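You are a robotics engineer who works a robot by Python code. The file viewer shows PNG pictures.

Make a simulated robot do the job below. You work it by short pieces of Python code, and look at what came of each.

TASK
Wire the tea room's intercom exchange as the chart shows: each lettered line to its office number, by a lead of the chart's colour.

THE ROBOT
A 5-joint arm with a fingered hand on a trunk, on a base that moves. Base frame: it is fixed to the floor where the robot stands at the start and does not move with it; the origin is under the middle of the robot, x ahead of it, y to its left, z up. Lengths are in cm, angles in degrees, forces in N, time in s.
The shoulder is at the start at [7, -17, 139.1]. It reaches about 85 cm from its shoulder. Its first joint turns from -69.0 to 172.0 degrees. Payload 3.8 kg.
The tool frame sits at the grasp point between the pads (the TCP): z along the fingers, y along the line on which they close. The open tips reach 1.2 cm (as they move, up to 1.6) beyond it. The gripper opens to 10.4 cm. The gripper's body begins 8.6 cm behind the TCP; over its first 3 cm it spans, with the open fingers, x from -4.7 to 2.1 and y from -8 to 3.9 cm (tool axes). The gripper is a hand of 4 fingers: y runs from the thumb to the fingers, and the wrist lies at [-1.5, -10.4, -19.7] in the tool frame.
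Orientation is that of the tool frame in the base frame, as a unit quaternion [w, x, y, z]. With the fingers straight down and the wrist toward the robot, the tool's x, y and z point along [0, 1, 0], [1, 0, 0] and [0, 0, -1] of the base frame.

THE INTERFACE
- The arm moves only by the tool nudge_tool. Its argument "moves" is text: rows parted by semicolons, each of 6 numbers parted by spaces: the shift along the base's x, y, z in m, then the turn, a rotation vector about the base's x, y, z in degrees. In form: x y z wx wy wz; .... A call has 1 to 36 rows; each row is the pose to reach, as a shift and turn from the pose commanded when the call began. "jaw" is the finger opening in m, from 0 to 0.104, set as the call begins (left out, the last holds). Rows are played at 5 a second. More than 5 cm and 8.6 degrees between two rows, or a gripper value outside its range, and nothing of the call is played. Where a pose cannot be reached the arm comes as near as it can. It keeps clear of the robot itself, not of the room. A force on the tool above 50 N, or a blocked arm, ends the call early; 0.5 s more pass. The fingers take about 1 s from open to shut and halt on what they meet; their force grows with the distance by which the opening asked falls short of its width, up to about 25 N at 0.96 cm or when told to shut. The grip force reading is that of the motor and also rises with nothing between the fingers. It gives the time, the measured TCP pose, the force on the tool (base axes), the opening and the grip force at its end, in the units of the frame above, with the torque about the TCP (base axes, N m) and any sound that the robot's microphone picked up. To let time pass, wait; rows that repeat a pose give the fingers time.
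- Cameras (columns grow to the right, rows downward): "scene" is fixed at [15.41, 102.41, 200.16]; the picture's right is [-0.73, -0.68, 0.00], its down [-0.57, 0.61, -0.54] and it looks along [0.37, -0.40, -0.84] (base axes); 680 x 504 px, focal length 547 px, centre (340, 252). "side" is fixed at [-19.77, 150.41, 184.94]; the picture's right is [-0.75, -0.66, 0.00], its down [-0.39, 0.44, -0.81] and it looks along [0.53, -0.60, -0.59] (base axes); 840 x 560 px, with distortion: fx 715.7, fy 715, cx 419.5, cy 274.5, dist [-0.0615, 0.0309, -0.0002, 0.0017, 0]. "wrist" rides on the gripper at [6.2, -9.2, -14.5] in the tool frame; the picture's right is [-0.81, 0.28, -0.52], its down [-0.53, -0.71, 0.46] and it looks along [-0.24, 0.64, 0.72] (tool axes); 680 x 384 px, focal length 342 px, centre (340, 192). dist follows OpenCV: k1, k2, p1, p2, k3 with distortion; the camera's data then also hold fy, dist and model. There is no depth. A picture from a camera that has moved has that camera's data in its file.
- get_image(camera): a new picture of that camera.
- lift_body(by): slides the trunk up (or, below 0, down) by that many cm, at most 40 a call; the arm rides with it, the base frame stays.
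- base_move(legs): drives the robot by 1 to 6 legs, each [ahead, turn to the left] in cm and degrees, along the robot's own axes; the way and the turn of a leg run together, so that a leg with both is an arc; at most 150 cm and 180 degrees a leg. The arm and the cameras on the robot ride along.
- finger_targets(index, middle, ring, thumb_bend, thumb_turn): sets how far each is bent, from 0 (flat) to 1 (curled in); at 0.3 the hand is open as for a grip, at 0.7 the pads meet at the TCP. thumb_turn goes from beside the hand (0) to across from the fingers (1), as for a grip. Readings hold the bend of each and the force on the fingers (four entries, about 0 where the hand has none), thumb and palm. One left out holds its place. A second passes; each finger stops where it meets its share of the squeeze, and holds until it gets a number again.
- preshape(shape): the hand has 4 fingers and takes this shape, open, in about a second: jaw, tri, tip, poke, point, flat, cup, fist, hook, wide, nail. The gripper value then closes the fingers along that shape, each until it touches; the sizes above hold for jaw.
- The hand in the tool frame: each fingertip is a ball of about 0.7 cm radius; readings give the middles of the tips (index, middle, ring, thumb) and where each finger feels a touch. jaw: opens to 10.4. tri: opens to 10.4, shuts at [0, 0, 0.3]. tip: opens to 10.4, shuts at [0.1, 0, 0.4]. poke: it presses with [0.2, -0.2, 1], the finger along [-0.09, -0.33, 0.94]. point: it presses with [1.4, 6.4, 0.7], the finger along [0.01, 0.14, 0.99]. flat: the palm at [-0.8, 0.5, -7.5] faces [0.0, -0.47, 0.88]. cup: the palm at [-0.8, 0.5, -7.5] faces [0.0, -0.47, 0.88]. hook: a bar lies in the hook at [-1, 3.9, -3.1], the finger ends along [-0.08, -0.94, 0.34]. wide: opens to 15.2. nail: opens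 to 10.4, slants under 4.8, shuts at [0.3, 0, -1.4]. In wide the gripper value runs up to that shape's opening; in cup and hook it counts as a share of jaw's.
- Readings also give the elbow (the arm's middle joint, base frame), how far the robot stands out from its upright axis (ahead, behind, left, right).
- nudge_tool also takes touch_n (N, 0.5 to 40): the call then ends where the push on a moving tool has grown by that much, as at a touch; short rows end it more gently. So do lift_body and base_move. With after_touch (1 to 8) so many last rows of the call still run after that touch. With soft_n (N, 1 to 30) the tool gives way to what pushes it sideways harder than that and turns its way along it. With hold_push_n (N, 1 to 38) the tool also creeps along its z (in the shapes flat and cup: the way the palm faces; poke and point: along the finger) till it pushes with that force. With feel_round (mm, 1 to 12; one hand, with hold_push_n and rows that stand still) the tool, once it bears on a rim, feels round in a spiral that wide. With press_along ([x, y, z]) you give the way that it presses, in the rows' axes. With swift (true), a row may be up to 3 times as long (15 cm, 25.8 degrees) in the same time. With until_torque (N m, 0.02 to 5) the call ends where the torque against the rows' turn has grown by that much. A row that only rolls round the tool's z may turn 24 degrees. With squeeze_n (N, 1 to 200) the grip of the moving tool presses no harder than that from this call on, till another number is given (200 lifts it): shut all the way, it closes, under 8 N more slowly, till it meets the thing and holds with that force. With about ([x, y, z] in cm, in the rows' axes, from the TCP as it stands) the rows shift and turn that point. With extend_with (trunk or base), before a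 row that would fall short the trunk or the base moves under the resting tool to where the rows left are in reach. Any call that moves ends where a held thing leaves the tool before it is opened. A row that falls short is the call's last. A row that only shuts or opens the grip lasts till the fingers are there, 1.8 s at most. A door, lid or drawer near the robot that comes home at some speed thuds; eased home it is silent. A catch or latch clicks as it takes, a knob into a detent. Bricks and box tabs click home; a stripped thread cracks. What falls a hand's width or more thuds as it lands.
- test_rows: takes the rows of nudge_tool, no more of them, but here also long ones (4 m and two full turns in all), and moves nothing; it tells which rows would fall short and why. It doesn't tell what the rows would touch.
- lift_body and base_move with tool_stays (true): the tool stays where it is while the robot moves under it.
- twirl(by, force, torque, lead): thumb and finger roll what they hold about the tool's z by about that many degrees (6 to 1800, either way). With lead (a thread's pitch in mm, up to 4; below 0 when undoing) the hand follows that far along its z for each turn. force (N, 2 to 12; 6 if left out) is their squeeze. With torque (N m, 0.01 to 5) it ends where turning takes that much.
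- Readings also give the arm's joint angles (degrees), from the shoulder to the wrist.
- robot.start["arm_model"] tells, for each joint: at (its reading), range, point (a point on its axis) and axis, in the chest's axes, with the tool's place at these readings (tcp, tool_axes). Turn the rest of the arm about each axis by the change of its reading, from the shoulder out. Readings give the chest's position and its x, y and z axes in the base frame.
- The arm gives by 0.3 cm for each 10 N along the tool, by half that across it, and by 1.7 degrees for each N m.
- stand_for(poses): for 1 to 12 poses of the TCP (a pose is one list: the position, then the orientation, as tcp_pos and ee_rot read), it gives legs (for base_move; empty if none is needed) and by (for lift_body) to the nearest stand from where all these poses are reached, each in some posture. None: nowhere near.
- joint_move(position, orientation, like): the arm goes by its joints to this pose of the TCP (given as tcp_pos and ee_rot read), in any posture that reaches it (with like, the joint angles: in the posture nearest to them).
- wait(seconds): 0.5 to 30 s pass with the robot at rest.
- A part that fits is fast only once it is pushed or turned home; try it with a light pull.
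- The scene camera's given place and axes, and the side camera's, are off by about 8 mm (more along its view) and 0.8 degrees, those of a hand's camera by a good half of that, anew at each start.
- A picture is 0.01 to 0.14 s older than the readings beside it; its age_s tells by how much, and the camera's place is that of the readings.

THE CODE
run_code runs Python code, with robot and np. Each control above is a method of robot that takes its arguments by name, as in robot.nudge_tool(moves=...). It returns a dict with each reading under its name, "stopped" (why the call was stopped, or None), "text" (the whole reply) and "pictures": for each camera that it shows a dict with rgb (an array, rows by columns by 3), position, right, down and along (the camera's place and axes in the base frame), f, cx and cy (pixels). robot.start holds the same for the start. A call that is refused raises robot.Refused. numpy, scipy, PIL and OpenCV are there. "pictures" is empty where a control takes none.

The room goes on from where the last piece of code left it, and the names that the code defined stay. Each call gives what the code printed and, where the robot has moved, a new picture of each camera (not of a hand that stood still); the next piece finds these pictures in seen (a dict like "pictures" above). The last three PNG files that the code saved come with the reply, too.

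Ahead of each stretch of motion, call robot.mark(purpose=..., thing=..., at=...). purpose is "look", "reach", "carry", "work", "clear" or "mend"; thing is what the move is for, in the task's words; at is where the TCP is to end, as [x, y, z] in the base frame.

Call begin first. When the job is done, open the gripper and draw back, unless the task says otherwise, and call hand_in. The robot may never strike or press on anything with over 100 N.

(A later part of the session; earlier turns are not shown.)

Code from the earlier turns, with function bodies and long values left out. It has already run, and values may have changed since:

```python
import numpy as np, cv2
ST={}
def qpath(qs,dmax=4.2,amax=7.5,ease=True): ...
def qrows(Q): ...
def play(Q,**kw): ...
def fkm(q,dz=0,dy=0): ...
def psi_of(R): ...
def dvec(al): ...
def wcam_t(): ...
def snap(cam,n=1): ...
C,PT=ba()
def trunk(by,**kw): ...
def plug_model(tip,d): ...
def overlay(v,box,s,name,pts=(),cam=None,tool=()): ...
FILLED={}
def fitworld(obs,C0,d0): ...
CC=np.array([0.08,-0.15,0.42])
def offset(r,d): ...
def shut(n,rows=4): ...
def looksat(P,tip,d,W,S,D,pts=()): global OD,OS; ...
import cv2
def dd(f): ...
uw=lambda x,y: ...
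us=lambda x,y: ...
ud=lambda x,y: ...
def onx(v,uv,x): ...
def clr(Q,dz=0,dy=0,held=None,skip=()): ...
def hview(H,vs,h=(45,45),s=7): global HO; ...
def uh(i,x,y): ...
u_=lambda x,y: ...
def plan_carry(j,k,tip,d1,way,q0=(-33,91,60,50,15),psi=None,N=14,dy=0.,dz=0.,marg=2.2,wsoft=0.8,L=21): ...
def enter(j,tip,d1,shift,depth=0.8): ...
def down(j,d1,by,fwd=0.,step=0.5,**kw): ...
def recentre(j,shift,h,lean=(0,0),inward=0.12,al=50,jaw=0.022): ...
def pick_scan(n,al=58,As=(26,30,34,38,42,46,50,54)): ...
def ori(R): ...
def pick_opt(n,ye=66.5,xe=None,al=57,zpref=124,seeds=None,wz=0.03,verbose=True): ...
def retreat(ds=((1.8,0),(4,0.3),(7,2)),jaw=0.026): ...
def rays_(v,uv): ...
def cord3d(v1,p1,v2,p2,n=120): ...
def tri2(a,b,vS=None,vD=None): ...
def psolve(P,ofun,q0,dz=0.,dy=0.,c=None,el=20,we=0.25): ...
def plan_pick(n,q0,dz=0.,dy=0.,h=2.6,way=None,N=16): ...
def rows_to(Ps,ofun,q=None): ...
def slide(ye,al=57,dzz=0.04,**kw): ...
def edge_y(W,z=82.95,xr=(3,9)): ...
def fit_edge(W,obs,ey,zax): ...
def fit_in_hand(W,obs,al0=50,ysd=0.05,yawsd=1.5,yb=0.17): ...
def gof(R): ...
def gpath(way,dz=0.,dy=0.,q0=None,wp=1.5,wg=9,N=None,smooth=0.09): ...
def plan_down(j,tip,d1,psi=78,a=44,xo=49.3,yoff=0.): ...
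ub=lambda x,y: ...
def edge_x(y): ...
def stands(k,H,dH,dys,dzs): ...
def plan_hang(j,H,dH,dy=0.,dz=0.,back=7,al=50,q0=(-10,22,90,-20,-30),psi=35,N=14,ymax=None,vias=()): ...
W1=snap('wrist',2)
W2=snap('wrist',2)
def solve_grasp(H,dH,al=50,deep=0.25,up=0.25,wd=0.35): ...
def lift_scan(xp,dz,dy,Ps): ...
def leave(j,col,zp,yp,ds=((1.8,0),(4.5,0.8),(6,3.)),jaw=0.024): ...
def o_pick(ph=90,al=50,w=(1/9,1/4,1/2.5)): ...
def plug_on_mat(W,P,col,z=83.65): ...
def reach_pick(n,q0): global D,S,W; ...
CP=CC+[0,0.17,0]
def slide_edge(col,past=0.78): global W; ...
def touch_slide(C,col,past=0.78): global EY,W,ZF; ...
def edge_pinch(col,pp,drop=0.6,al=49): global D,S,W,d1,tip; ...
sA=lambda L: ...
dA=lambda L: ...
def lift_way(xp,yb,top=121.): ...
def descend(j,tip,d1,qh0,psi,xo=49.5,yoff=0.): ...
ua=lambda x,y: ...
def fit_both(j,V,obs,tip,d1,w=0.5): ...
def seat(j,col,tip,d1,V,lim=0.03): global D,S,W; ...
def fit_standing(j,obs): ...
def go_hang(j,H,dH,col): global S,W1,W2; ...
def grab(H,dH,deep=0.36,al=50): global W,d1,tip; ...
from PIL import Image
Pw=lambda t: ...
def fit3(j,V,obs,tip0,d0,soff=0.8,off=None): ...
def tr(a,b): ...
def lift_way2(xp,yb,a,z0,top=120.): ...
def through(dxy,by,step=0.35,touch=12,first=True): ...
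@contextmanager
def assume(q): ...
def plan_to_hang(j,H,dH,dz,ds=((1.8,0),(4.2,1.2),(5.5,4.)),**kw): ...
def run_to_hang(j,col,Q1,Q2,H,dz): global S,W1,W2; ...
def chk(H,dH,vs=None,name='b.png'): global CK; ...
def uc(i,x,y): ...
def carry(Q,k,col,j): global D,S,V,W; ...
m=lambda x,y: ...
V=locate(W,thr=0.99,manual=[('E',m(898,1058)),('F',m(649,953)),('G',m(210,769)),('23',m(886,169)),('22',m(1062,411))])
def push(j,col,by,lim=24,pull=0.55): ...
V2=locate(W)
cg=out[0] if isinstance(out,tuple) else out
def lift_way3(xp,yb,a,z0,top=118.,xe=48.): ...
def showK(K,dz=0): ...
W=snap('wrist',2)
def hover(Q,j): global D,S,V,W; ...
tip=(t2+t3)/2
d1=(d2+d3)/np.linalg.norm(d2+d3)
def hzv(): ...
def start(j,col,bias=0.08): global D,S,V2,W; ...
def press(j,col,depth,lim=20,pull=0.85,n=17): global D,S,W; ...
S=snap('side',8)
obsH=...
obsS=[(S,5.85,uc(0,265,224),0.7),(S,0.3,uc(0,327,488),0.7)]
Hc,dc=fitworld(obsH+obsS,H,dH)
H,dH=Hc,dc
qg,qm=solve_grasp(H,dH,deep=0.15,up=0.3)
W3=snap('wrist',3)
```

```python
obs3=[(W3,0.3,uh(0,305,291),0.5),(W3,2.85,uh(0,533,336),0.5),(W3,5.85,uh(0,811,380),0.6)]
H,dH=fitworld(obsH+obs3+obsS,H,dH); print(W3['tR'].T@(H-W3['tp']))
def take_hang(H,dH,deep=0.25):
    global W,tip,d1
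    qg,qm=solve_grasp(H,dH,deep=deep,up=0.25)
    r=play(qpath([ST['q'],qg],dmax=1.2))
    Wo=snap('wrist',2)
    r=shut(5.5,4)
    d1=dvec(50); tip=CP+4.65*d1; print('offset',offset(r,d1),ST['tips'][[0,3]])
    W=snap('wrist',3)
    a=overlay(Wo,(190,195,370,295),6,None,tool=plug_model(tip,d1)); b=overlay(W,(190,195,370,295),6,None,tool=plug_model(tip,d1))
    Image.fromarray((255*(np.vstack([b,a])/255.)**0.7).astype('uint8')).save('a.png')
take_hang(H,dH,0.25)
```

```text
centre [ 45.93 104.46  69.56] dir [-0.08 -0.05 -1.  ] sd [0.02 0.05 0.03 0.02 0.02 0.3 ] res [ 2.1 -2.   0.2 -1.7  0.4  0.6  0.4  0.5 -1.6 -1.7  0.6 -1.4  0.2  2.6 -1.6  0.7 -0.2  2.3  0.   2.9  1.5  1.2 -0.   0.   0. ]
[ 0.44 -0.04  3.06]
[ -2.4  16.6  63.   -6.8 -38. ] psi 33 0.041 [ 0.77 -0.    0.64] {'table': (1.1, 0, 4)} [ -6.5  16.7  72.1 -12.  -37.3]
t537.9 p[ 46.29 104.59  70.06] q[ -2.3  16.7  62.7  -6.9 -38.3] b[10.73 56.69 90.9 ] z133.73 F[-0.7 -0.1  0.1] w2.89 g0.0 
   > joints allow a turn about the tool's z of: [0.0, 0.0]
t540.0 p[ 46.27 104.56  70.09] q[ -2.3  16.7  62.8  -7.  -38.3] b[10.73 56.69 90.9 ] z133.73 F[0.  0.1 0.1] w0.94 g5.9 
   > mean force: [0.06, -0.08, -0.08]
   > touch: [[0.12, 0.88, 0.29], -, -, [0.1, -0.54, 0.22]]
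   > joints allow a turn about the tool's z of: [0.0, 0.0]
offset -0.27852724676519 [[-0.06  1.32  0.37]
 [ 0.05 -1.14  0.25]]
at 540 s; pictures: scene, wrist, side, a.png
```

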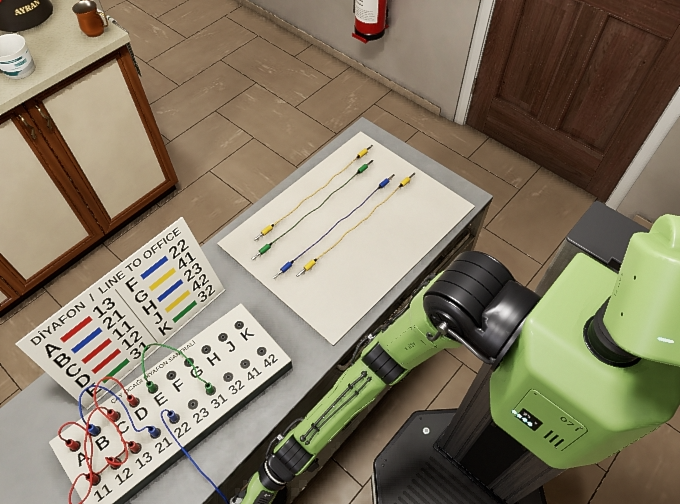

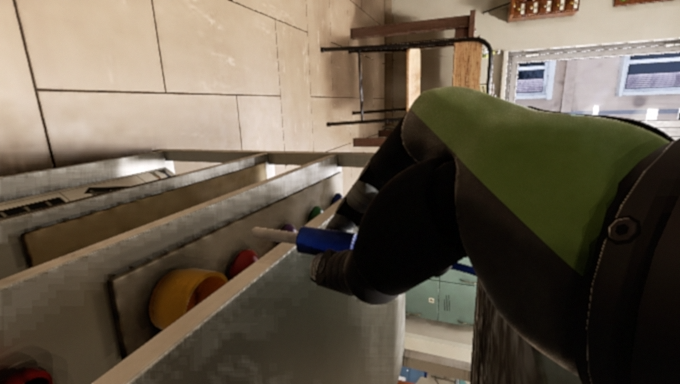

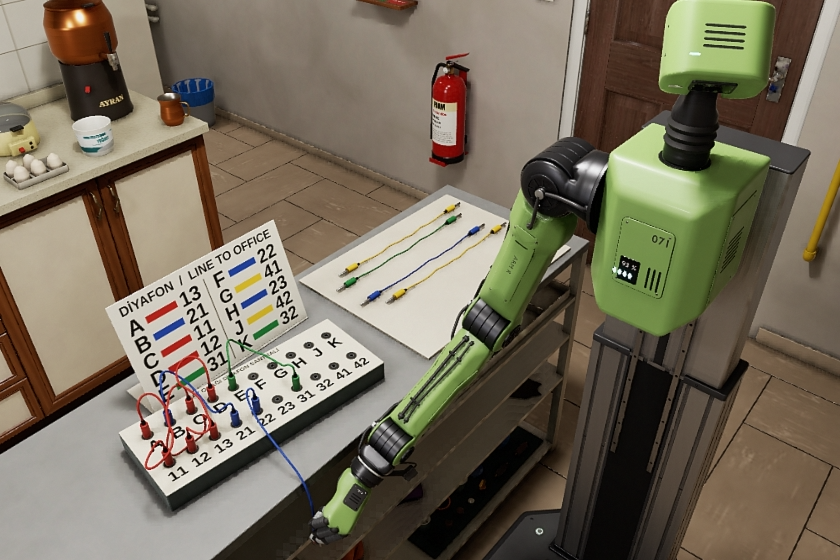

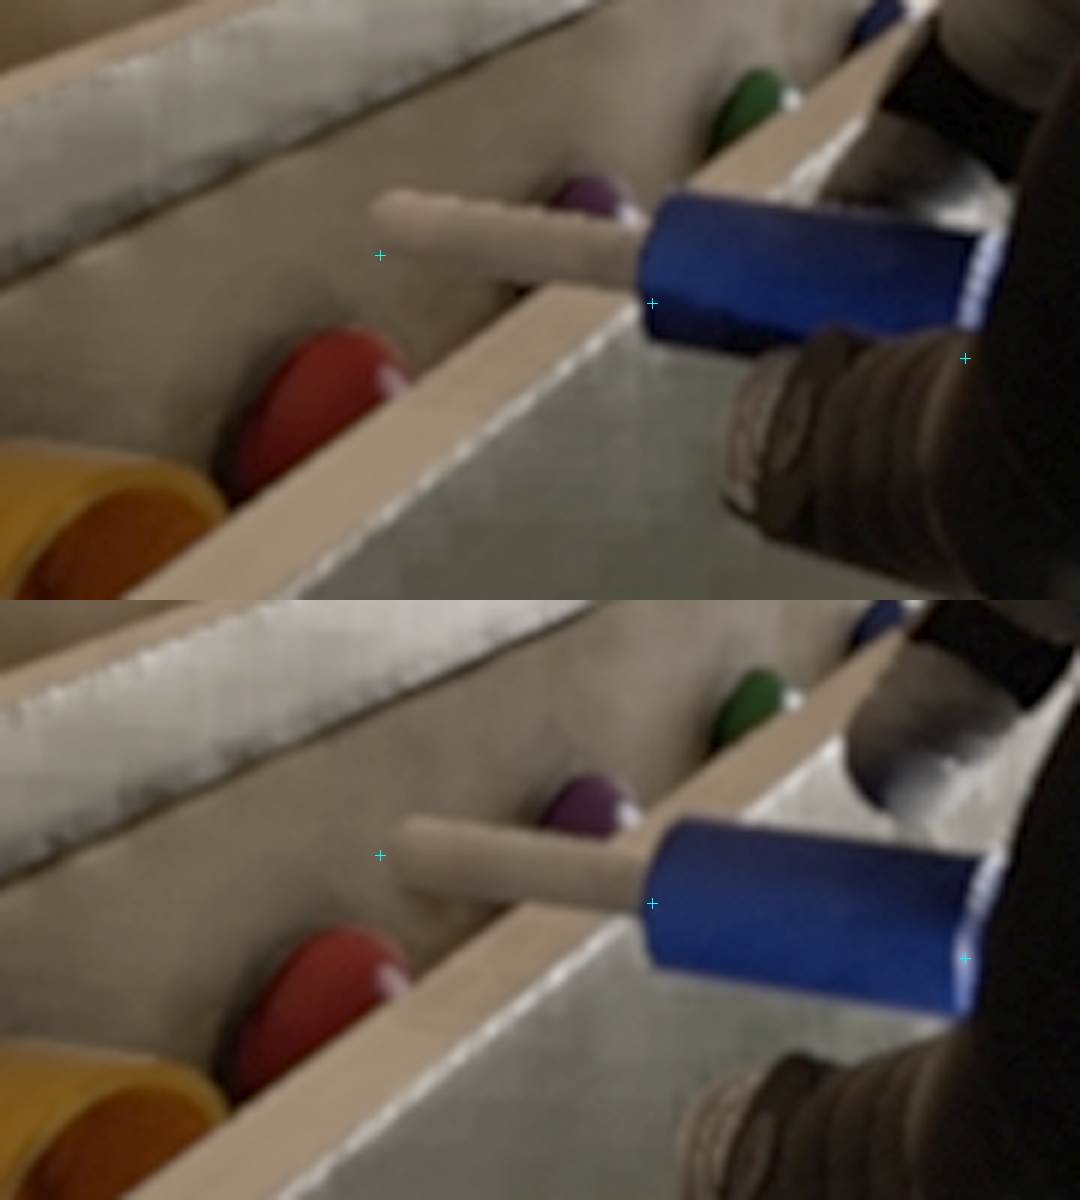

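```python
tip,d1=fit_in_hand(W,[(0.3,uw(402,220),0.5),(None,uw(600,257),0.4),(2.85,uw(667,268),0.8),(5.85,uw(985,310),1.5)],al0=50,yawsd=1.7)
print(tip,d1)
Q,qh=plan_carry('22','F',tip,d1,[(44,103.5,78),(45.5,102.5,90),(52,101.5,100),(60,100,106),(68,97.5,106),(71.8,96,100)],q0=(-36,74,63,42,1))
for q in Q[::2]:
    p,R=fkm(q); print(np.round(q),np.round(p+R@CC,1),'psi %.0f'%psi_of(R),np.round(R@d1,2))
print(robot.test_rows(moves=qrows(Q))['text'][:100])
```

```text
alpha 54.4 yaw -2.6 along 0.32 offset -0.25 y -0.01 ct [-0.    0.26  0.31] res [ 0.6  0.5 -0.6 -1.  -0.4 -0.   1.3 -0.2 -1.5]
[3.93 0.04 2.83] [ 0.81 -0.04  0.58]
hover [-32.5  71.3  58.6  48.   -2. ] psi 67 0.0 {'soft': (2.4, 0, 1)} home {'panel': (1.8, 0, 4), 'soft': (-0.4, 0, 3)}
20 {'table': (2.2, 2, 4), 'panel': (2.5, 6, 18), 'soft': (2.0, 16, 1)}
[ -5.  17.  66.  -5. -37.] [ 46.  104.5  71.1] psi 37 [-0.13 -0.08 -0.99]
[-14.  21.  79.   6. -31.] [ 44.4 103.7  77.5] psi 52 [-0.19  0.13 -0.97]
[-20.  28.  86.  17. -22.] [ 44.5 103.   84.1] psi 66 [-0.28  0.27 -0.92]
[-24.  41.  87.  32. -12.] [ 46.5 102.4  90.5] psi 80 [-0.37  0.31 -0.88]
[-25.  55.  83.  48.  -3.] [ 49.6 102.   96.3] psi 93 [-0.43  0.26 -0.86]
[-25.  66.  74.  63.   5.] [ 54.  101.4 101.2] psi 103 [-0.44  0.17 -0.88]
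[-25.  74.  64.  74.   9.] [ 59.6 100.2 104.8] psi 105 [-0.39  0.1  -0.92]
[-26.  78.  54.  78.   9.] [ 66.   98.5 105.3] psi 99 [-0.28  0.07 -0.96]
[-30.  77.  52.  70.   5.] [ 70.7  96.8 101. ] psi 85 [-0.15  0.04 -0.99]
[-32.  72.  57.  52.  -1.] [72.3 96.1 94.9] psi 70 [-0.03  0.01 -1.  ]
every row is in reach
fingertips at the last pose, as now bent (base frame): [[71.1, 96.6, 93.7], [7
at 540 s; pictures: scene, wrist, side
```

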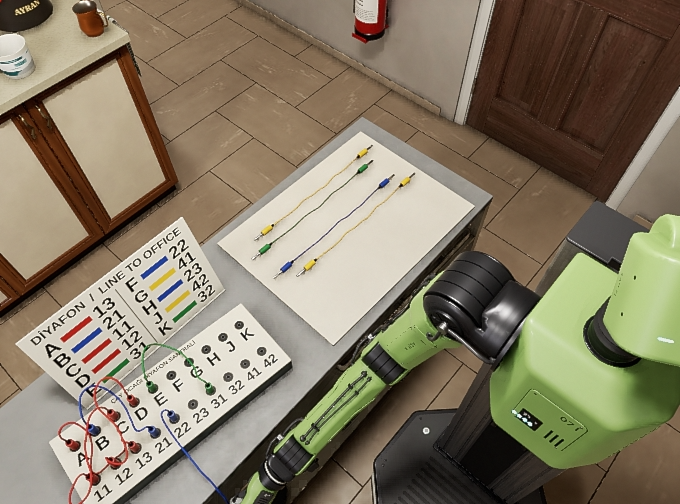

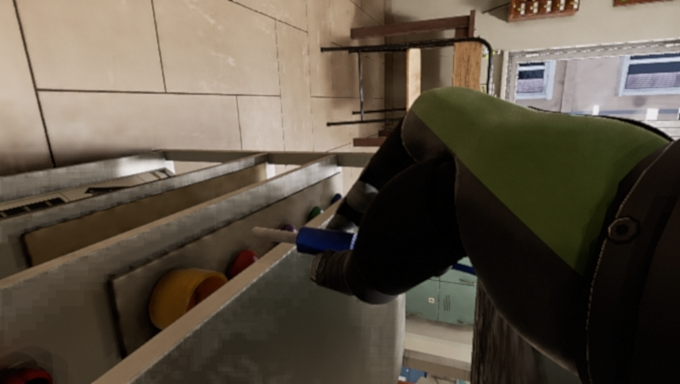

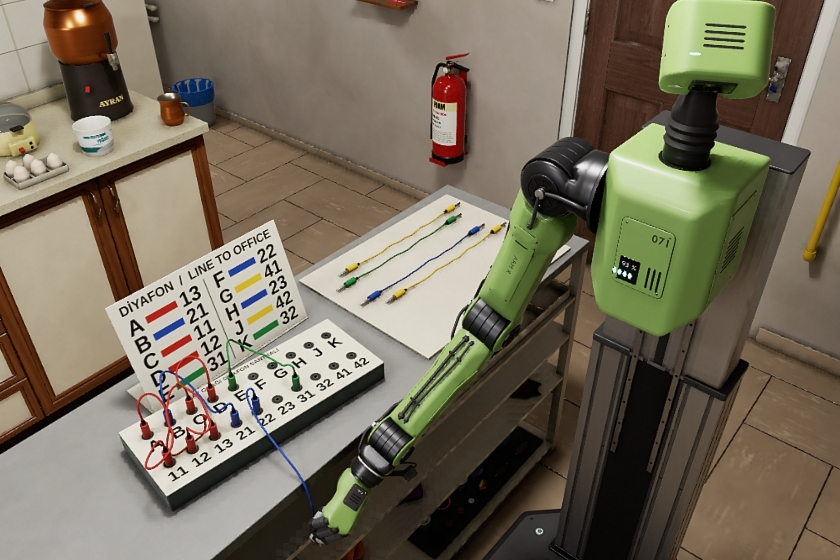

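```python
carry(Q,'F','blue','22')
```

```text
t545.0 p[72.11 95.77 94.01] q[-32.4  71.3  58.5  48.3  -1.9] b[10.73 56.69 90.9 ] z133.73 F[ 0.2  0.7 -0.6] w0.93 g5.0 
   > touch: [[0.15, 0.94, 0.33], -, -, [0.05, -0.6, 0.26]]
   > joints allow a turn about the tool's z of: [0.0, 0.0]
offset -0.1760940997990588
F 0.64 [-0.12 -0.46]; G 0.71 [-0.09 -0.36]; H 0.71 [-0.04 -0.29]; 
shift [ 0.14  0.12  0.18 -0.02 -0.02 -0.24] res [ 0.1  0.5 -0.2  0.4  0.2 -0.5]
at 545 s; pictures: scene, wrist, side, a.png
```

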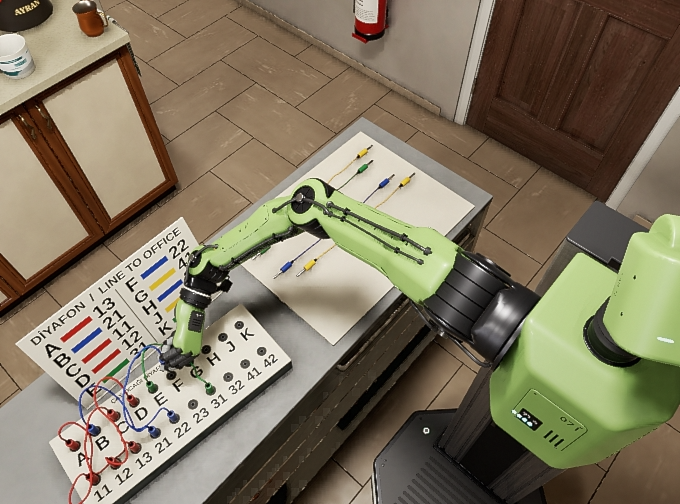

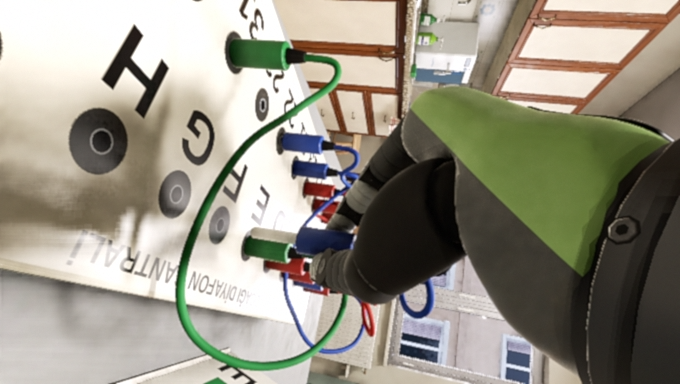

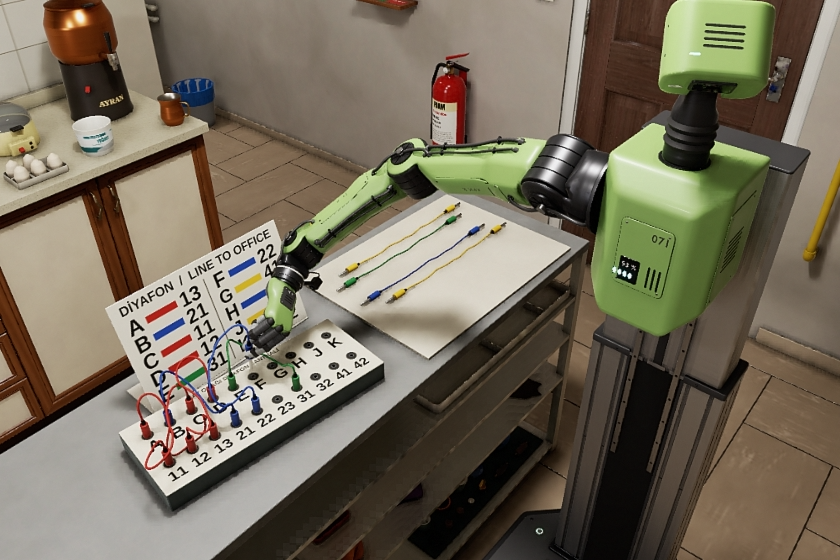

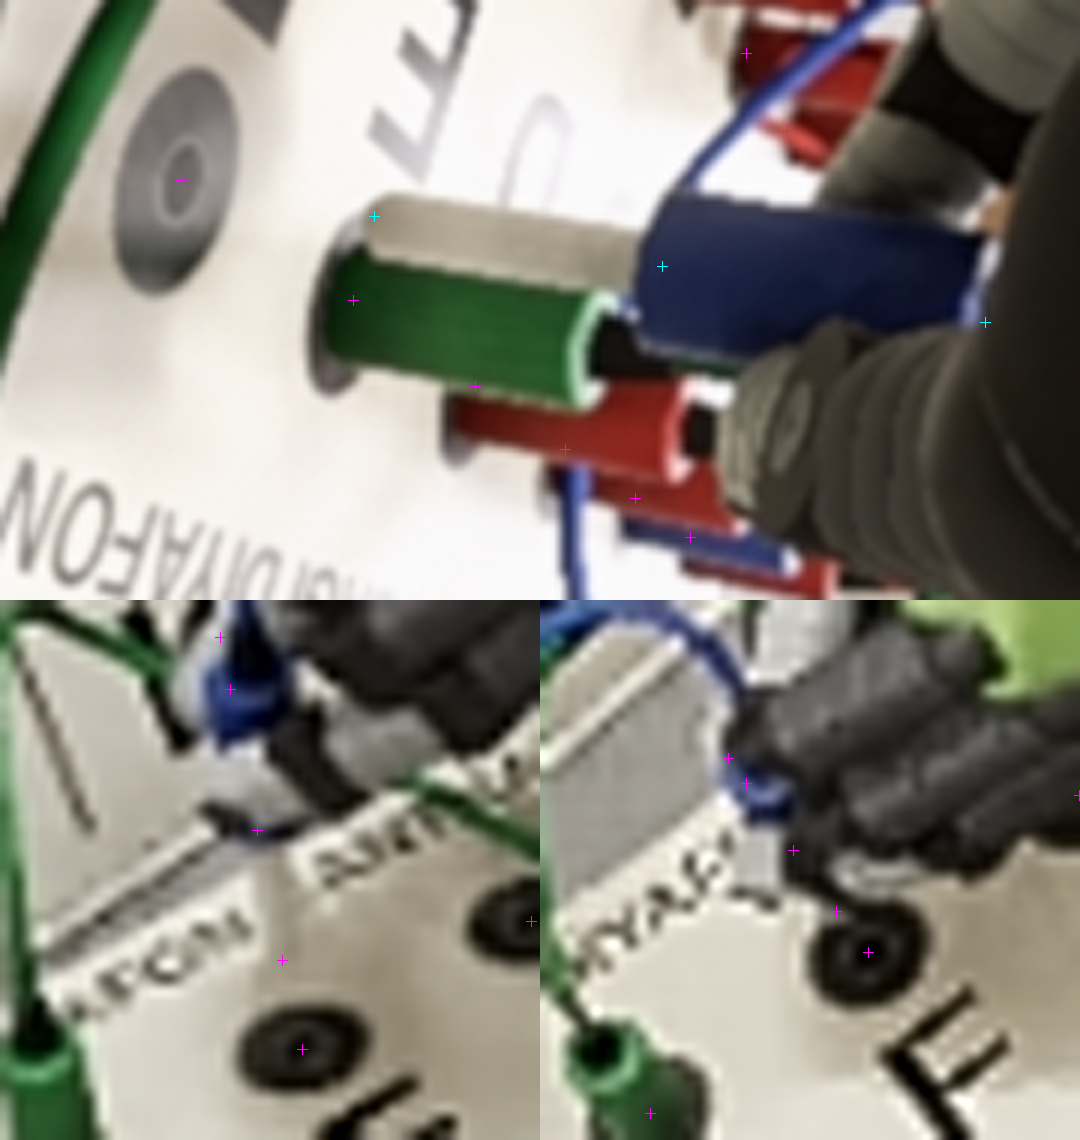

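```python
S=snap('side',16)
def sidez(v,j,name='b.png',lo=90,hi=220):
    x0,y0=OS
    im=cv2.resize(np.asarray(v['rgb'],float)[y0:y0+45,x0:x0+45],None,fx=12,fy=12,interpolation=cv2.INTER_CUBIC)
    im2=np.clip((im-lo)/(hi-lo)*255,0,255)
    # same pixel layout as the lower left of a.png (y offset 600)
    out=np.zeros((1140,1080,3),'uint8'); out[600:,:540]=im2; out[600:,540:]=np.clip(im,0,255)
    Image.fromarray(out).save(name)
sidez(S,'F',lo=110,hi=210)
```

```text
at 545 s; pictures: b.png
```

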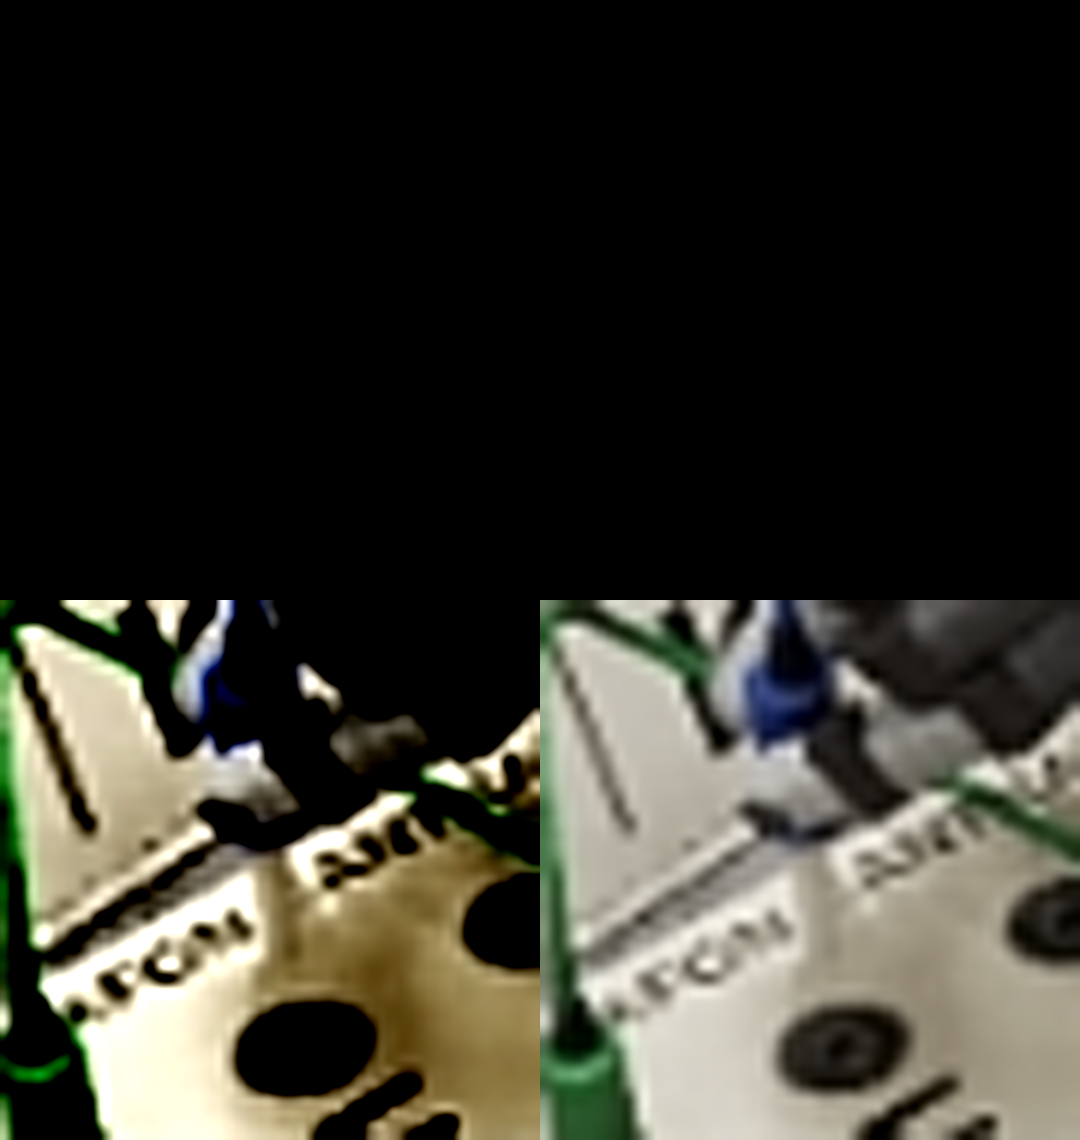

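```python
obs=[(V,0.3,uw(397,226),0.5),(V,None,uw(600,259),0.4),(V,2.85,uw(663,268),0.8),(V,5.85,uw(985,312),2),(S,0.3,us(286,946),1.0),(S,None,us(274,880),0.5),(S,5.85,us(248,677),0.5)]
t3,d3=fit3('F',V,obs,tip,d1)
t2,d2=fit_both('F',V,obs,tip,d1)
tip=(t2+t3)/2; d1=(d2+d3)/np.linalg.norm(d2+d3)
assert np.linalg.norm(t2-t3)<0.35
start('F','blue',bias=0.05)
```

```text
alpha 52.8 yaw -2.2 pinch s=4.65 perp 0.42 side off [ 0.33 -0.13] res [ 0.8  0.  -0.1 -1.2  0.  -0.3  0.8 -0.1 -0.5  0.3 -0.5  0.4  0.2  2.1 -1.3  0.4 -0.2]
world d [ 0.01  0.03 -1.  ] tip rel jack [ 0.09 -0.06  2.01]
tip [ 3.95 -0.11  2.73] d [ 0.8  -0.06  0.6 ] alpha 53.2 yaw -3.6 len 4.32 off [ 0.11 -0.07 -0.15] res [ 0.5  0.6 -0.7 -0.7 -0.4  0.1  0.1 -0.2 -0.7  0.1 -0.9  0.9 -1.2  0.7  0.1 -0.1 -0.1]
alpha 53.8 yaw -2.9 along 0.36 offset -0.25 y -0.02 ct [-0.    0.26  0.31] res [ 0.8 -0.1 -0.2 -1.1 -0.  -0.4  0.7 -0.4 -1.9]
[ 0.02  0.02 -1.  ] [ 0.12 -0.14  2.04]
[ 0.01  0.01 -1.  ] [0.07 0.04 1.97]
enter [-31.1  67.4  61.9  37.9  -1.1] 0.003 psi 59
t546.8 p[72.02 95.96 90.91] q[-31.2  67.5  62.2  37.5  -0.7] b[10.73 56.69 90.9 ] z133.73 F[ 1.  -0.1 -0.1] w0.93 g5.9 
   > touch: [[0.15, 0.96, 0.27], -, -, [0.1, -0.6, 0.18]]
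   > joints allow a turn about the tool's z of: [0.0, 0.0]
tip rel. jack [-0.    0.08 -0.88] offset -0.35
{'panel': (1.8, 0, 4), 'soft': (0.1, 0, 12)}
G 0.64 [-0.09 -0.17]; 23 0.56 [ 0.02 -0.16]; 
shift [ 0.07 -0.    0.09 -0.05 -0.05  0.12] res [ 0.2  0.3 -0.1 -0.3]
at 547 s; pictures: scene, wrist, side, a.png
```

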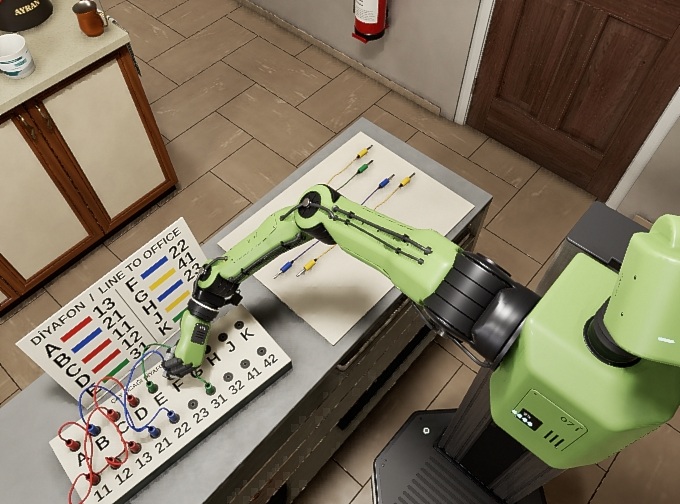

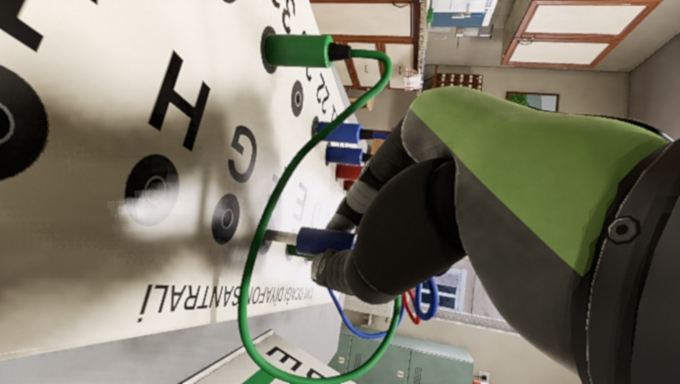

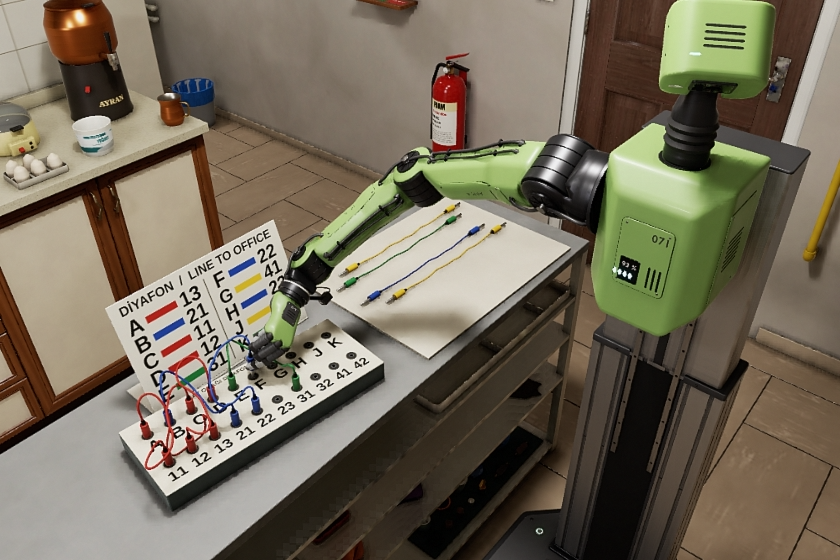

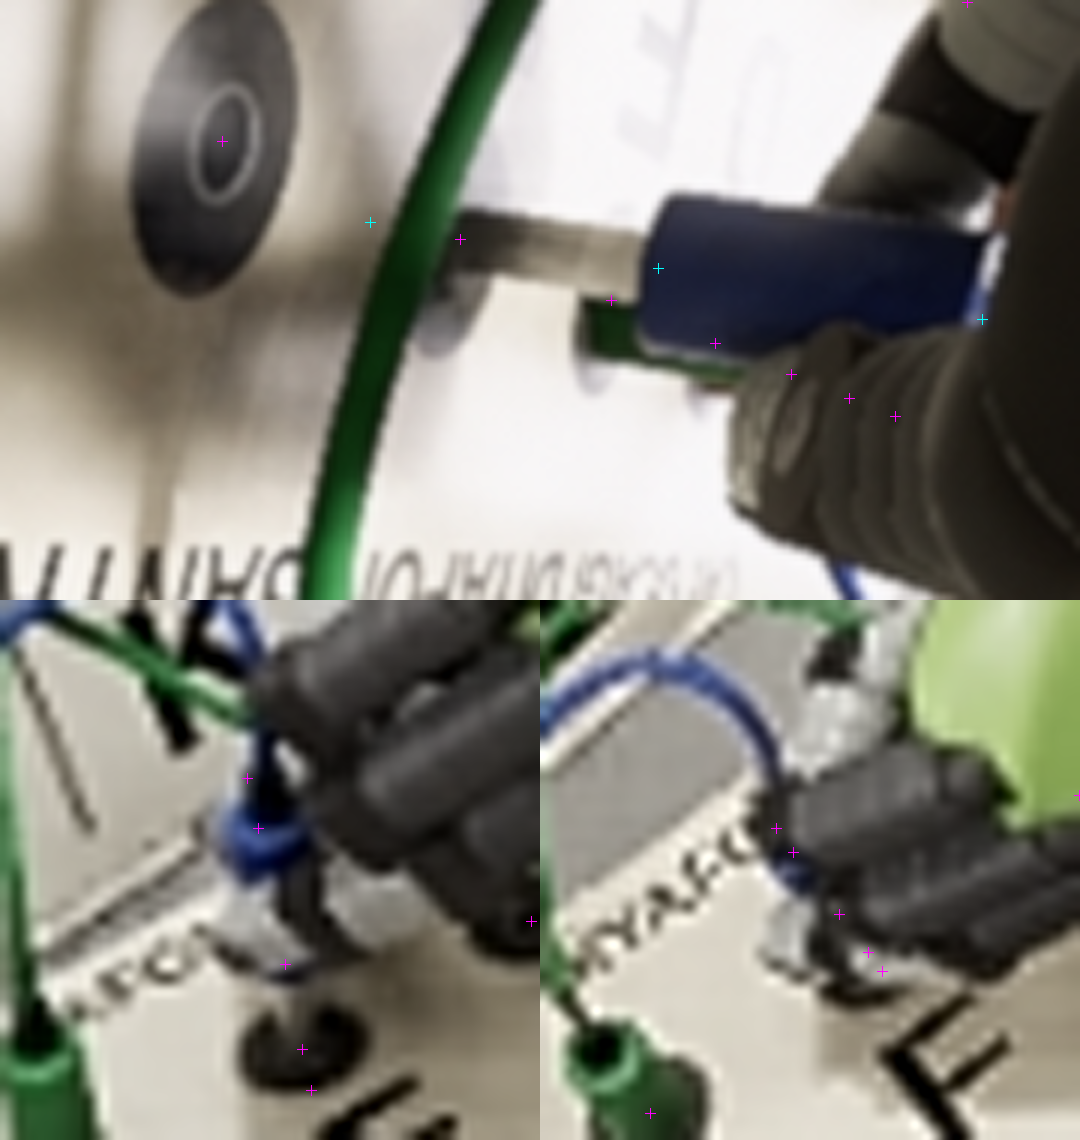

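```python
obs=[(V2,None,uw(490,241),0.5),(V2,None,uw(620,262),0.4),(V2,2.85,uw(663,270),0.8),(S,5.85,us(266,826),0.5)]
T,dw=fit_standing('F',obs)
print(T-PT['F'],dw)
```

```text
depth 0.86 lean deg [-0.51 -0.89] [ 0.3 -0.2 -0.1 -0.4 -0.4 -0.5 -0.   0. ]
[-0.    0.   -0.86] [ 0.01  0.02 -1.  ]
at 547 s; pictures: none, as the robot has not moved
```

```python
r=trunk(-0.65,touch_n=6); print(offset(r,d1))
print(press('F','blue',1.3,lim=17,pull=0.62))
```

```text
t547.6 p[71.9  95.91 90.51] q[-31.2  67.6  62.   37.7  -0.7] b[10.73 56.69 90.9 ] z133.18 F[0.1 1.  4.8] w0.95 g5.5 
   > touch: [[0.03, 0.93, 0.36], -, -, [-0.01, -0.44, 0.1]]
-0.347999098237129
t548.5 p[72.04 96.04 90.57] q[-31.1  67.6  62.1  37.5  -0.8] b[10.73 56.69 90.9 ] z133.19 F[1.7 2.1 4.8] w1.04 g17.3 
   > mean force: [0.62, 1.34, 5.06]
   > touch: [[0.05, 0.95, 0.37], -, -, [0.04, -0.52, 0.14]]
   > joints allow a turn about the tool's z of: [0.0, 0.0]
offset -0.21359801615349036
t550.7 p[72.07 96.   88.48] q[-31.   67.9  62.   37.9  -0.5] b[10.73 56.69 90.9 ] z130.75 F[ 2.   0.7 13.3] w1.02 g16.6 
   > touch: [[0.13, 0.9, 0.28], -, -, [-0.21, -0.37, 0.15]]
   > heard: snap
t552.1 p[72.22 96.05 88.93] q[-31.3  67.5  62.2  37.4  -0.7] b[10.73 56.7  90.9 ] z132.01 F[  2.1   6.5 -11.8] w0.99 g16.8 
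   > touch: [[0.23, 0.87, 0.26], -, -, [0.13, -0.35, 0.12]]
pull 11.8 N
True
at 552 s; pictures: scene, wrist, side, a.png
```

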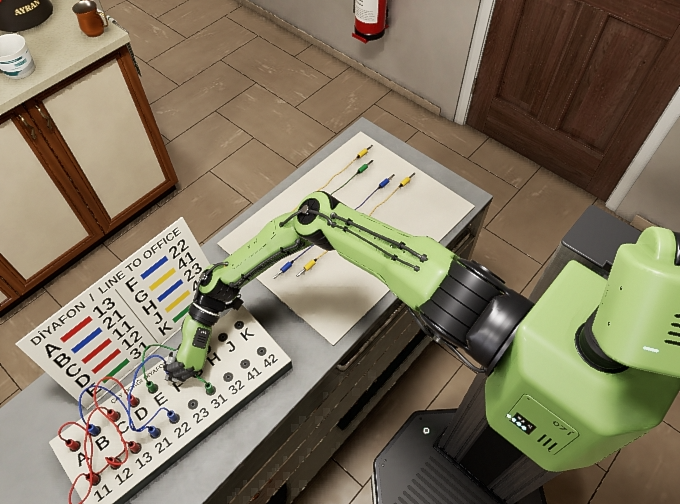

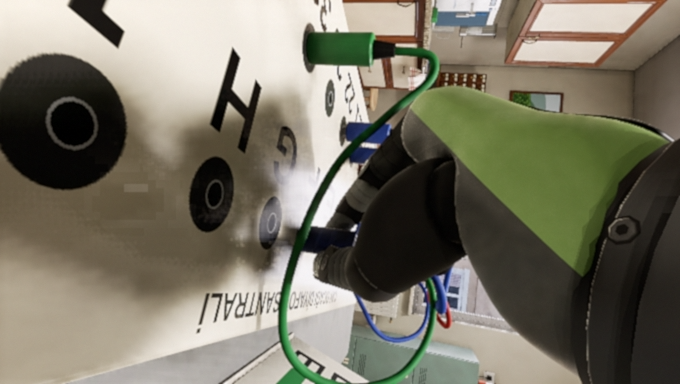

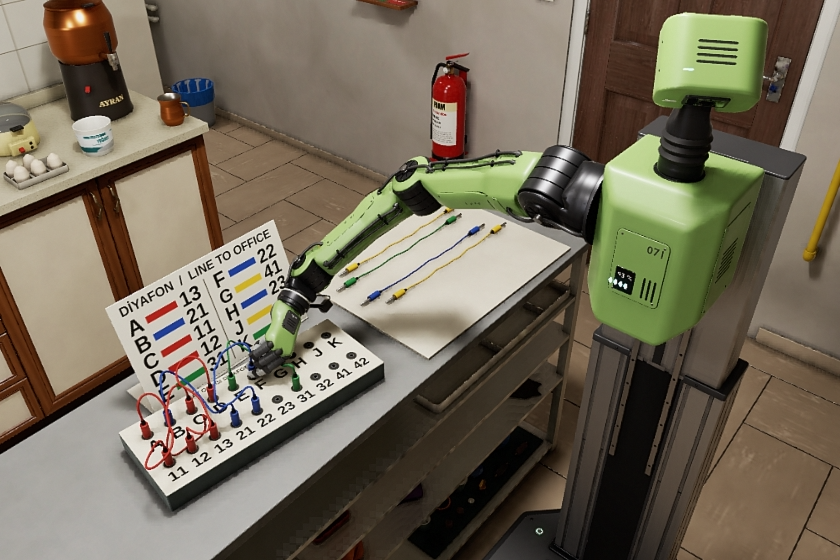

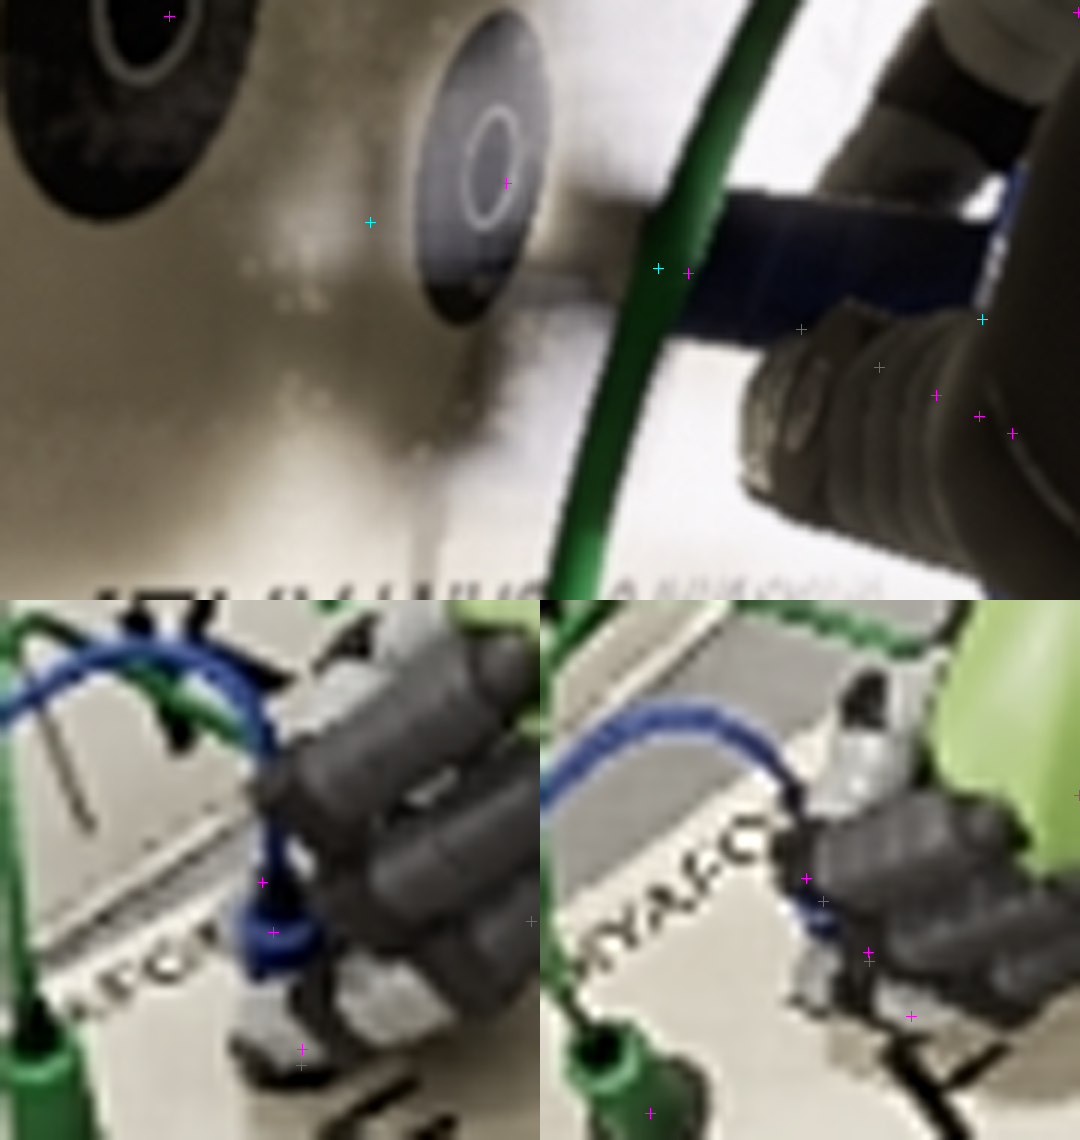

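```python
def push(j,col,by,lim=24,pull=0.45):
    r=trunk(-by,touch_n=lim)
    if 'snap' not in r['text']:
        print('NO SNAP'); return False
    F=max(ST['F'][2],0)
    r=trunk(min(1.4,pull+0.05*F),touch_n=F+1.5)
    FILLED[j]=col; print('pull %.1f N'%(-ST['F'][2])); return True
x=pick_opt('p5',al=50); XP=x
yp=ST['b'][1]+XP[0]; zp=ST['cp'][2]+XP[1]; print(yp,zp)
ds=((1.8,0.3),(4.0,1.8),(5.5,5.))
qs=retreat(ds)
for q in qs:
    p,R=fkm(q); print(np.round(q),np.round(p+R@CC,1),'psi %.0f'%psi_of(R),np.round(p+R@wcam_t()['position'],1),clr([q]))
```

```text
p5 c0.21 yb 10.8 z 130.1 [-19  56  83 -40 136] [90. 50.  0.] [ 13  41  58 -37 108] [90. 50. -0.]
10.761224673585808 130.05454436164302
[-31.  68.  62.  37.  -1.] [72.5 96.2 88.6] psi 59 [71.9 78.1 92.9] {'panel': (1.8, 0, 4), 'F': (0.3, 0, 0), 'soft': (0.1, 0, 12)}
[-35.  71.  60.  46.  -1.] [71.7 95.  90. ] psi 66 [73.5 77.1 94.5] {'panel': (3.2, 0, 4), 'F': (0.4, 0, 0), 'soft': (0.2, 0, 3)}
[-38.  75.  56.  60.  -3.] [70.8 93.5 92.8] psi 78 [76.1 76.2 97.2] {'soft': (1.6, 0, 2)}
[-40.  80.  51.  75.  -4.] [70.2 92.5 97. ] psi 90 [ 78.7  76.4 101. ] {}
at 552 s; pictures: none, as the robot has not moved
```

```python
x=pick_opt('p5',al=50,zpref=ST['cp'][2],wz=1.0); print(x)
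if abs(x[1])<0.7: XP=x
yp=ST['b'][1]+XP[0]; zp=ST['cp'][2]+XP[1]; print(yp,zp)
```

```text
p5 c0.23 yb 11.3 z 132.0 [-18  54  79 -38 132] [91. 52. -0.] [ 14  40  54 -33 106] [91. 50. -0.]
[-45.42  -0.04 -17.65  53.56  79.33 -38.04 132.16  13.69  40.02  53.5  -32.55 106.5 ]
11.28232715816192 131.9677845833471
at 552 s; pictures: none, as the robot has not moved
```

```python
leave('F','blue',ST['cp'][2],yp,ds=ds)
S=snap('side',6);D=snap('scene',6); S_F,D_F=S,D
C=reach_pick('p5',XP[2:7]); print(C)
a=overlay(S,(150,290,380,470),4,None,pts=[PT[n+'t'] for n in FILLED]+list(cg[::6])); b=overlay(D,(70,300,300,480),4,None,pts=[PT[n+'t'] for n in FILLED]+list(cg[::6]))
Image.fromarray(np.hstack([a,b])).save('b.png')
```

```text
{'panel': (3.7, 0, 4), 'F': (0.7, 0, 0), 'soft': (0.7, 0, 3)} []
t555.6 p[70.03 92.02 97.69] q[-39.7  80.1  50.9  75.3  -3.6] b[10.73 56.69 90.9 ] z131.97 F[ 0.  -0.1 -0.5] w2.34 g0.0 
   > joints allow a turn about the tool's z of: [10.0, -10.0]
t558.8 p[70.45 47.87 97.81] q[-39.6  80.   50.8  75.4  -3.7] b[11.79 11.08 92.1 ] z131.94 F[-0.2  0.1  0.9] w2.34 g0.1 
grasp [-20.  55.  81. -38. 135.] [91.47 51.52 -0.75] 0.13 pre [-26.  60.  87. -42. 143.] [90.05 51.04 -0.43] 0.05 {'table': (1.7, 0, 9), 'mat': (1.3, 0, 9)}
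24 {'mat': (3.6, 23, 9)}
t564.6 p[71.33 53.24 86.65] q[-25.9  60.1  86.9 -42.  143.2] b[11.79 11.08 92.1 ] z132.01 F[-0.1  0.5 -0.3] w2.34 g0.0 
   > joints allow a turn about the tool's z of: [0.0, 0.0]
plug [71.34 54.45 83.65] width 1.60 rel. PT [ 0.24  0.15 -0.24]
[71.34 54.45 83.65]
at 565 s; pictures: scene, wrist, side, a.png, b.png
```

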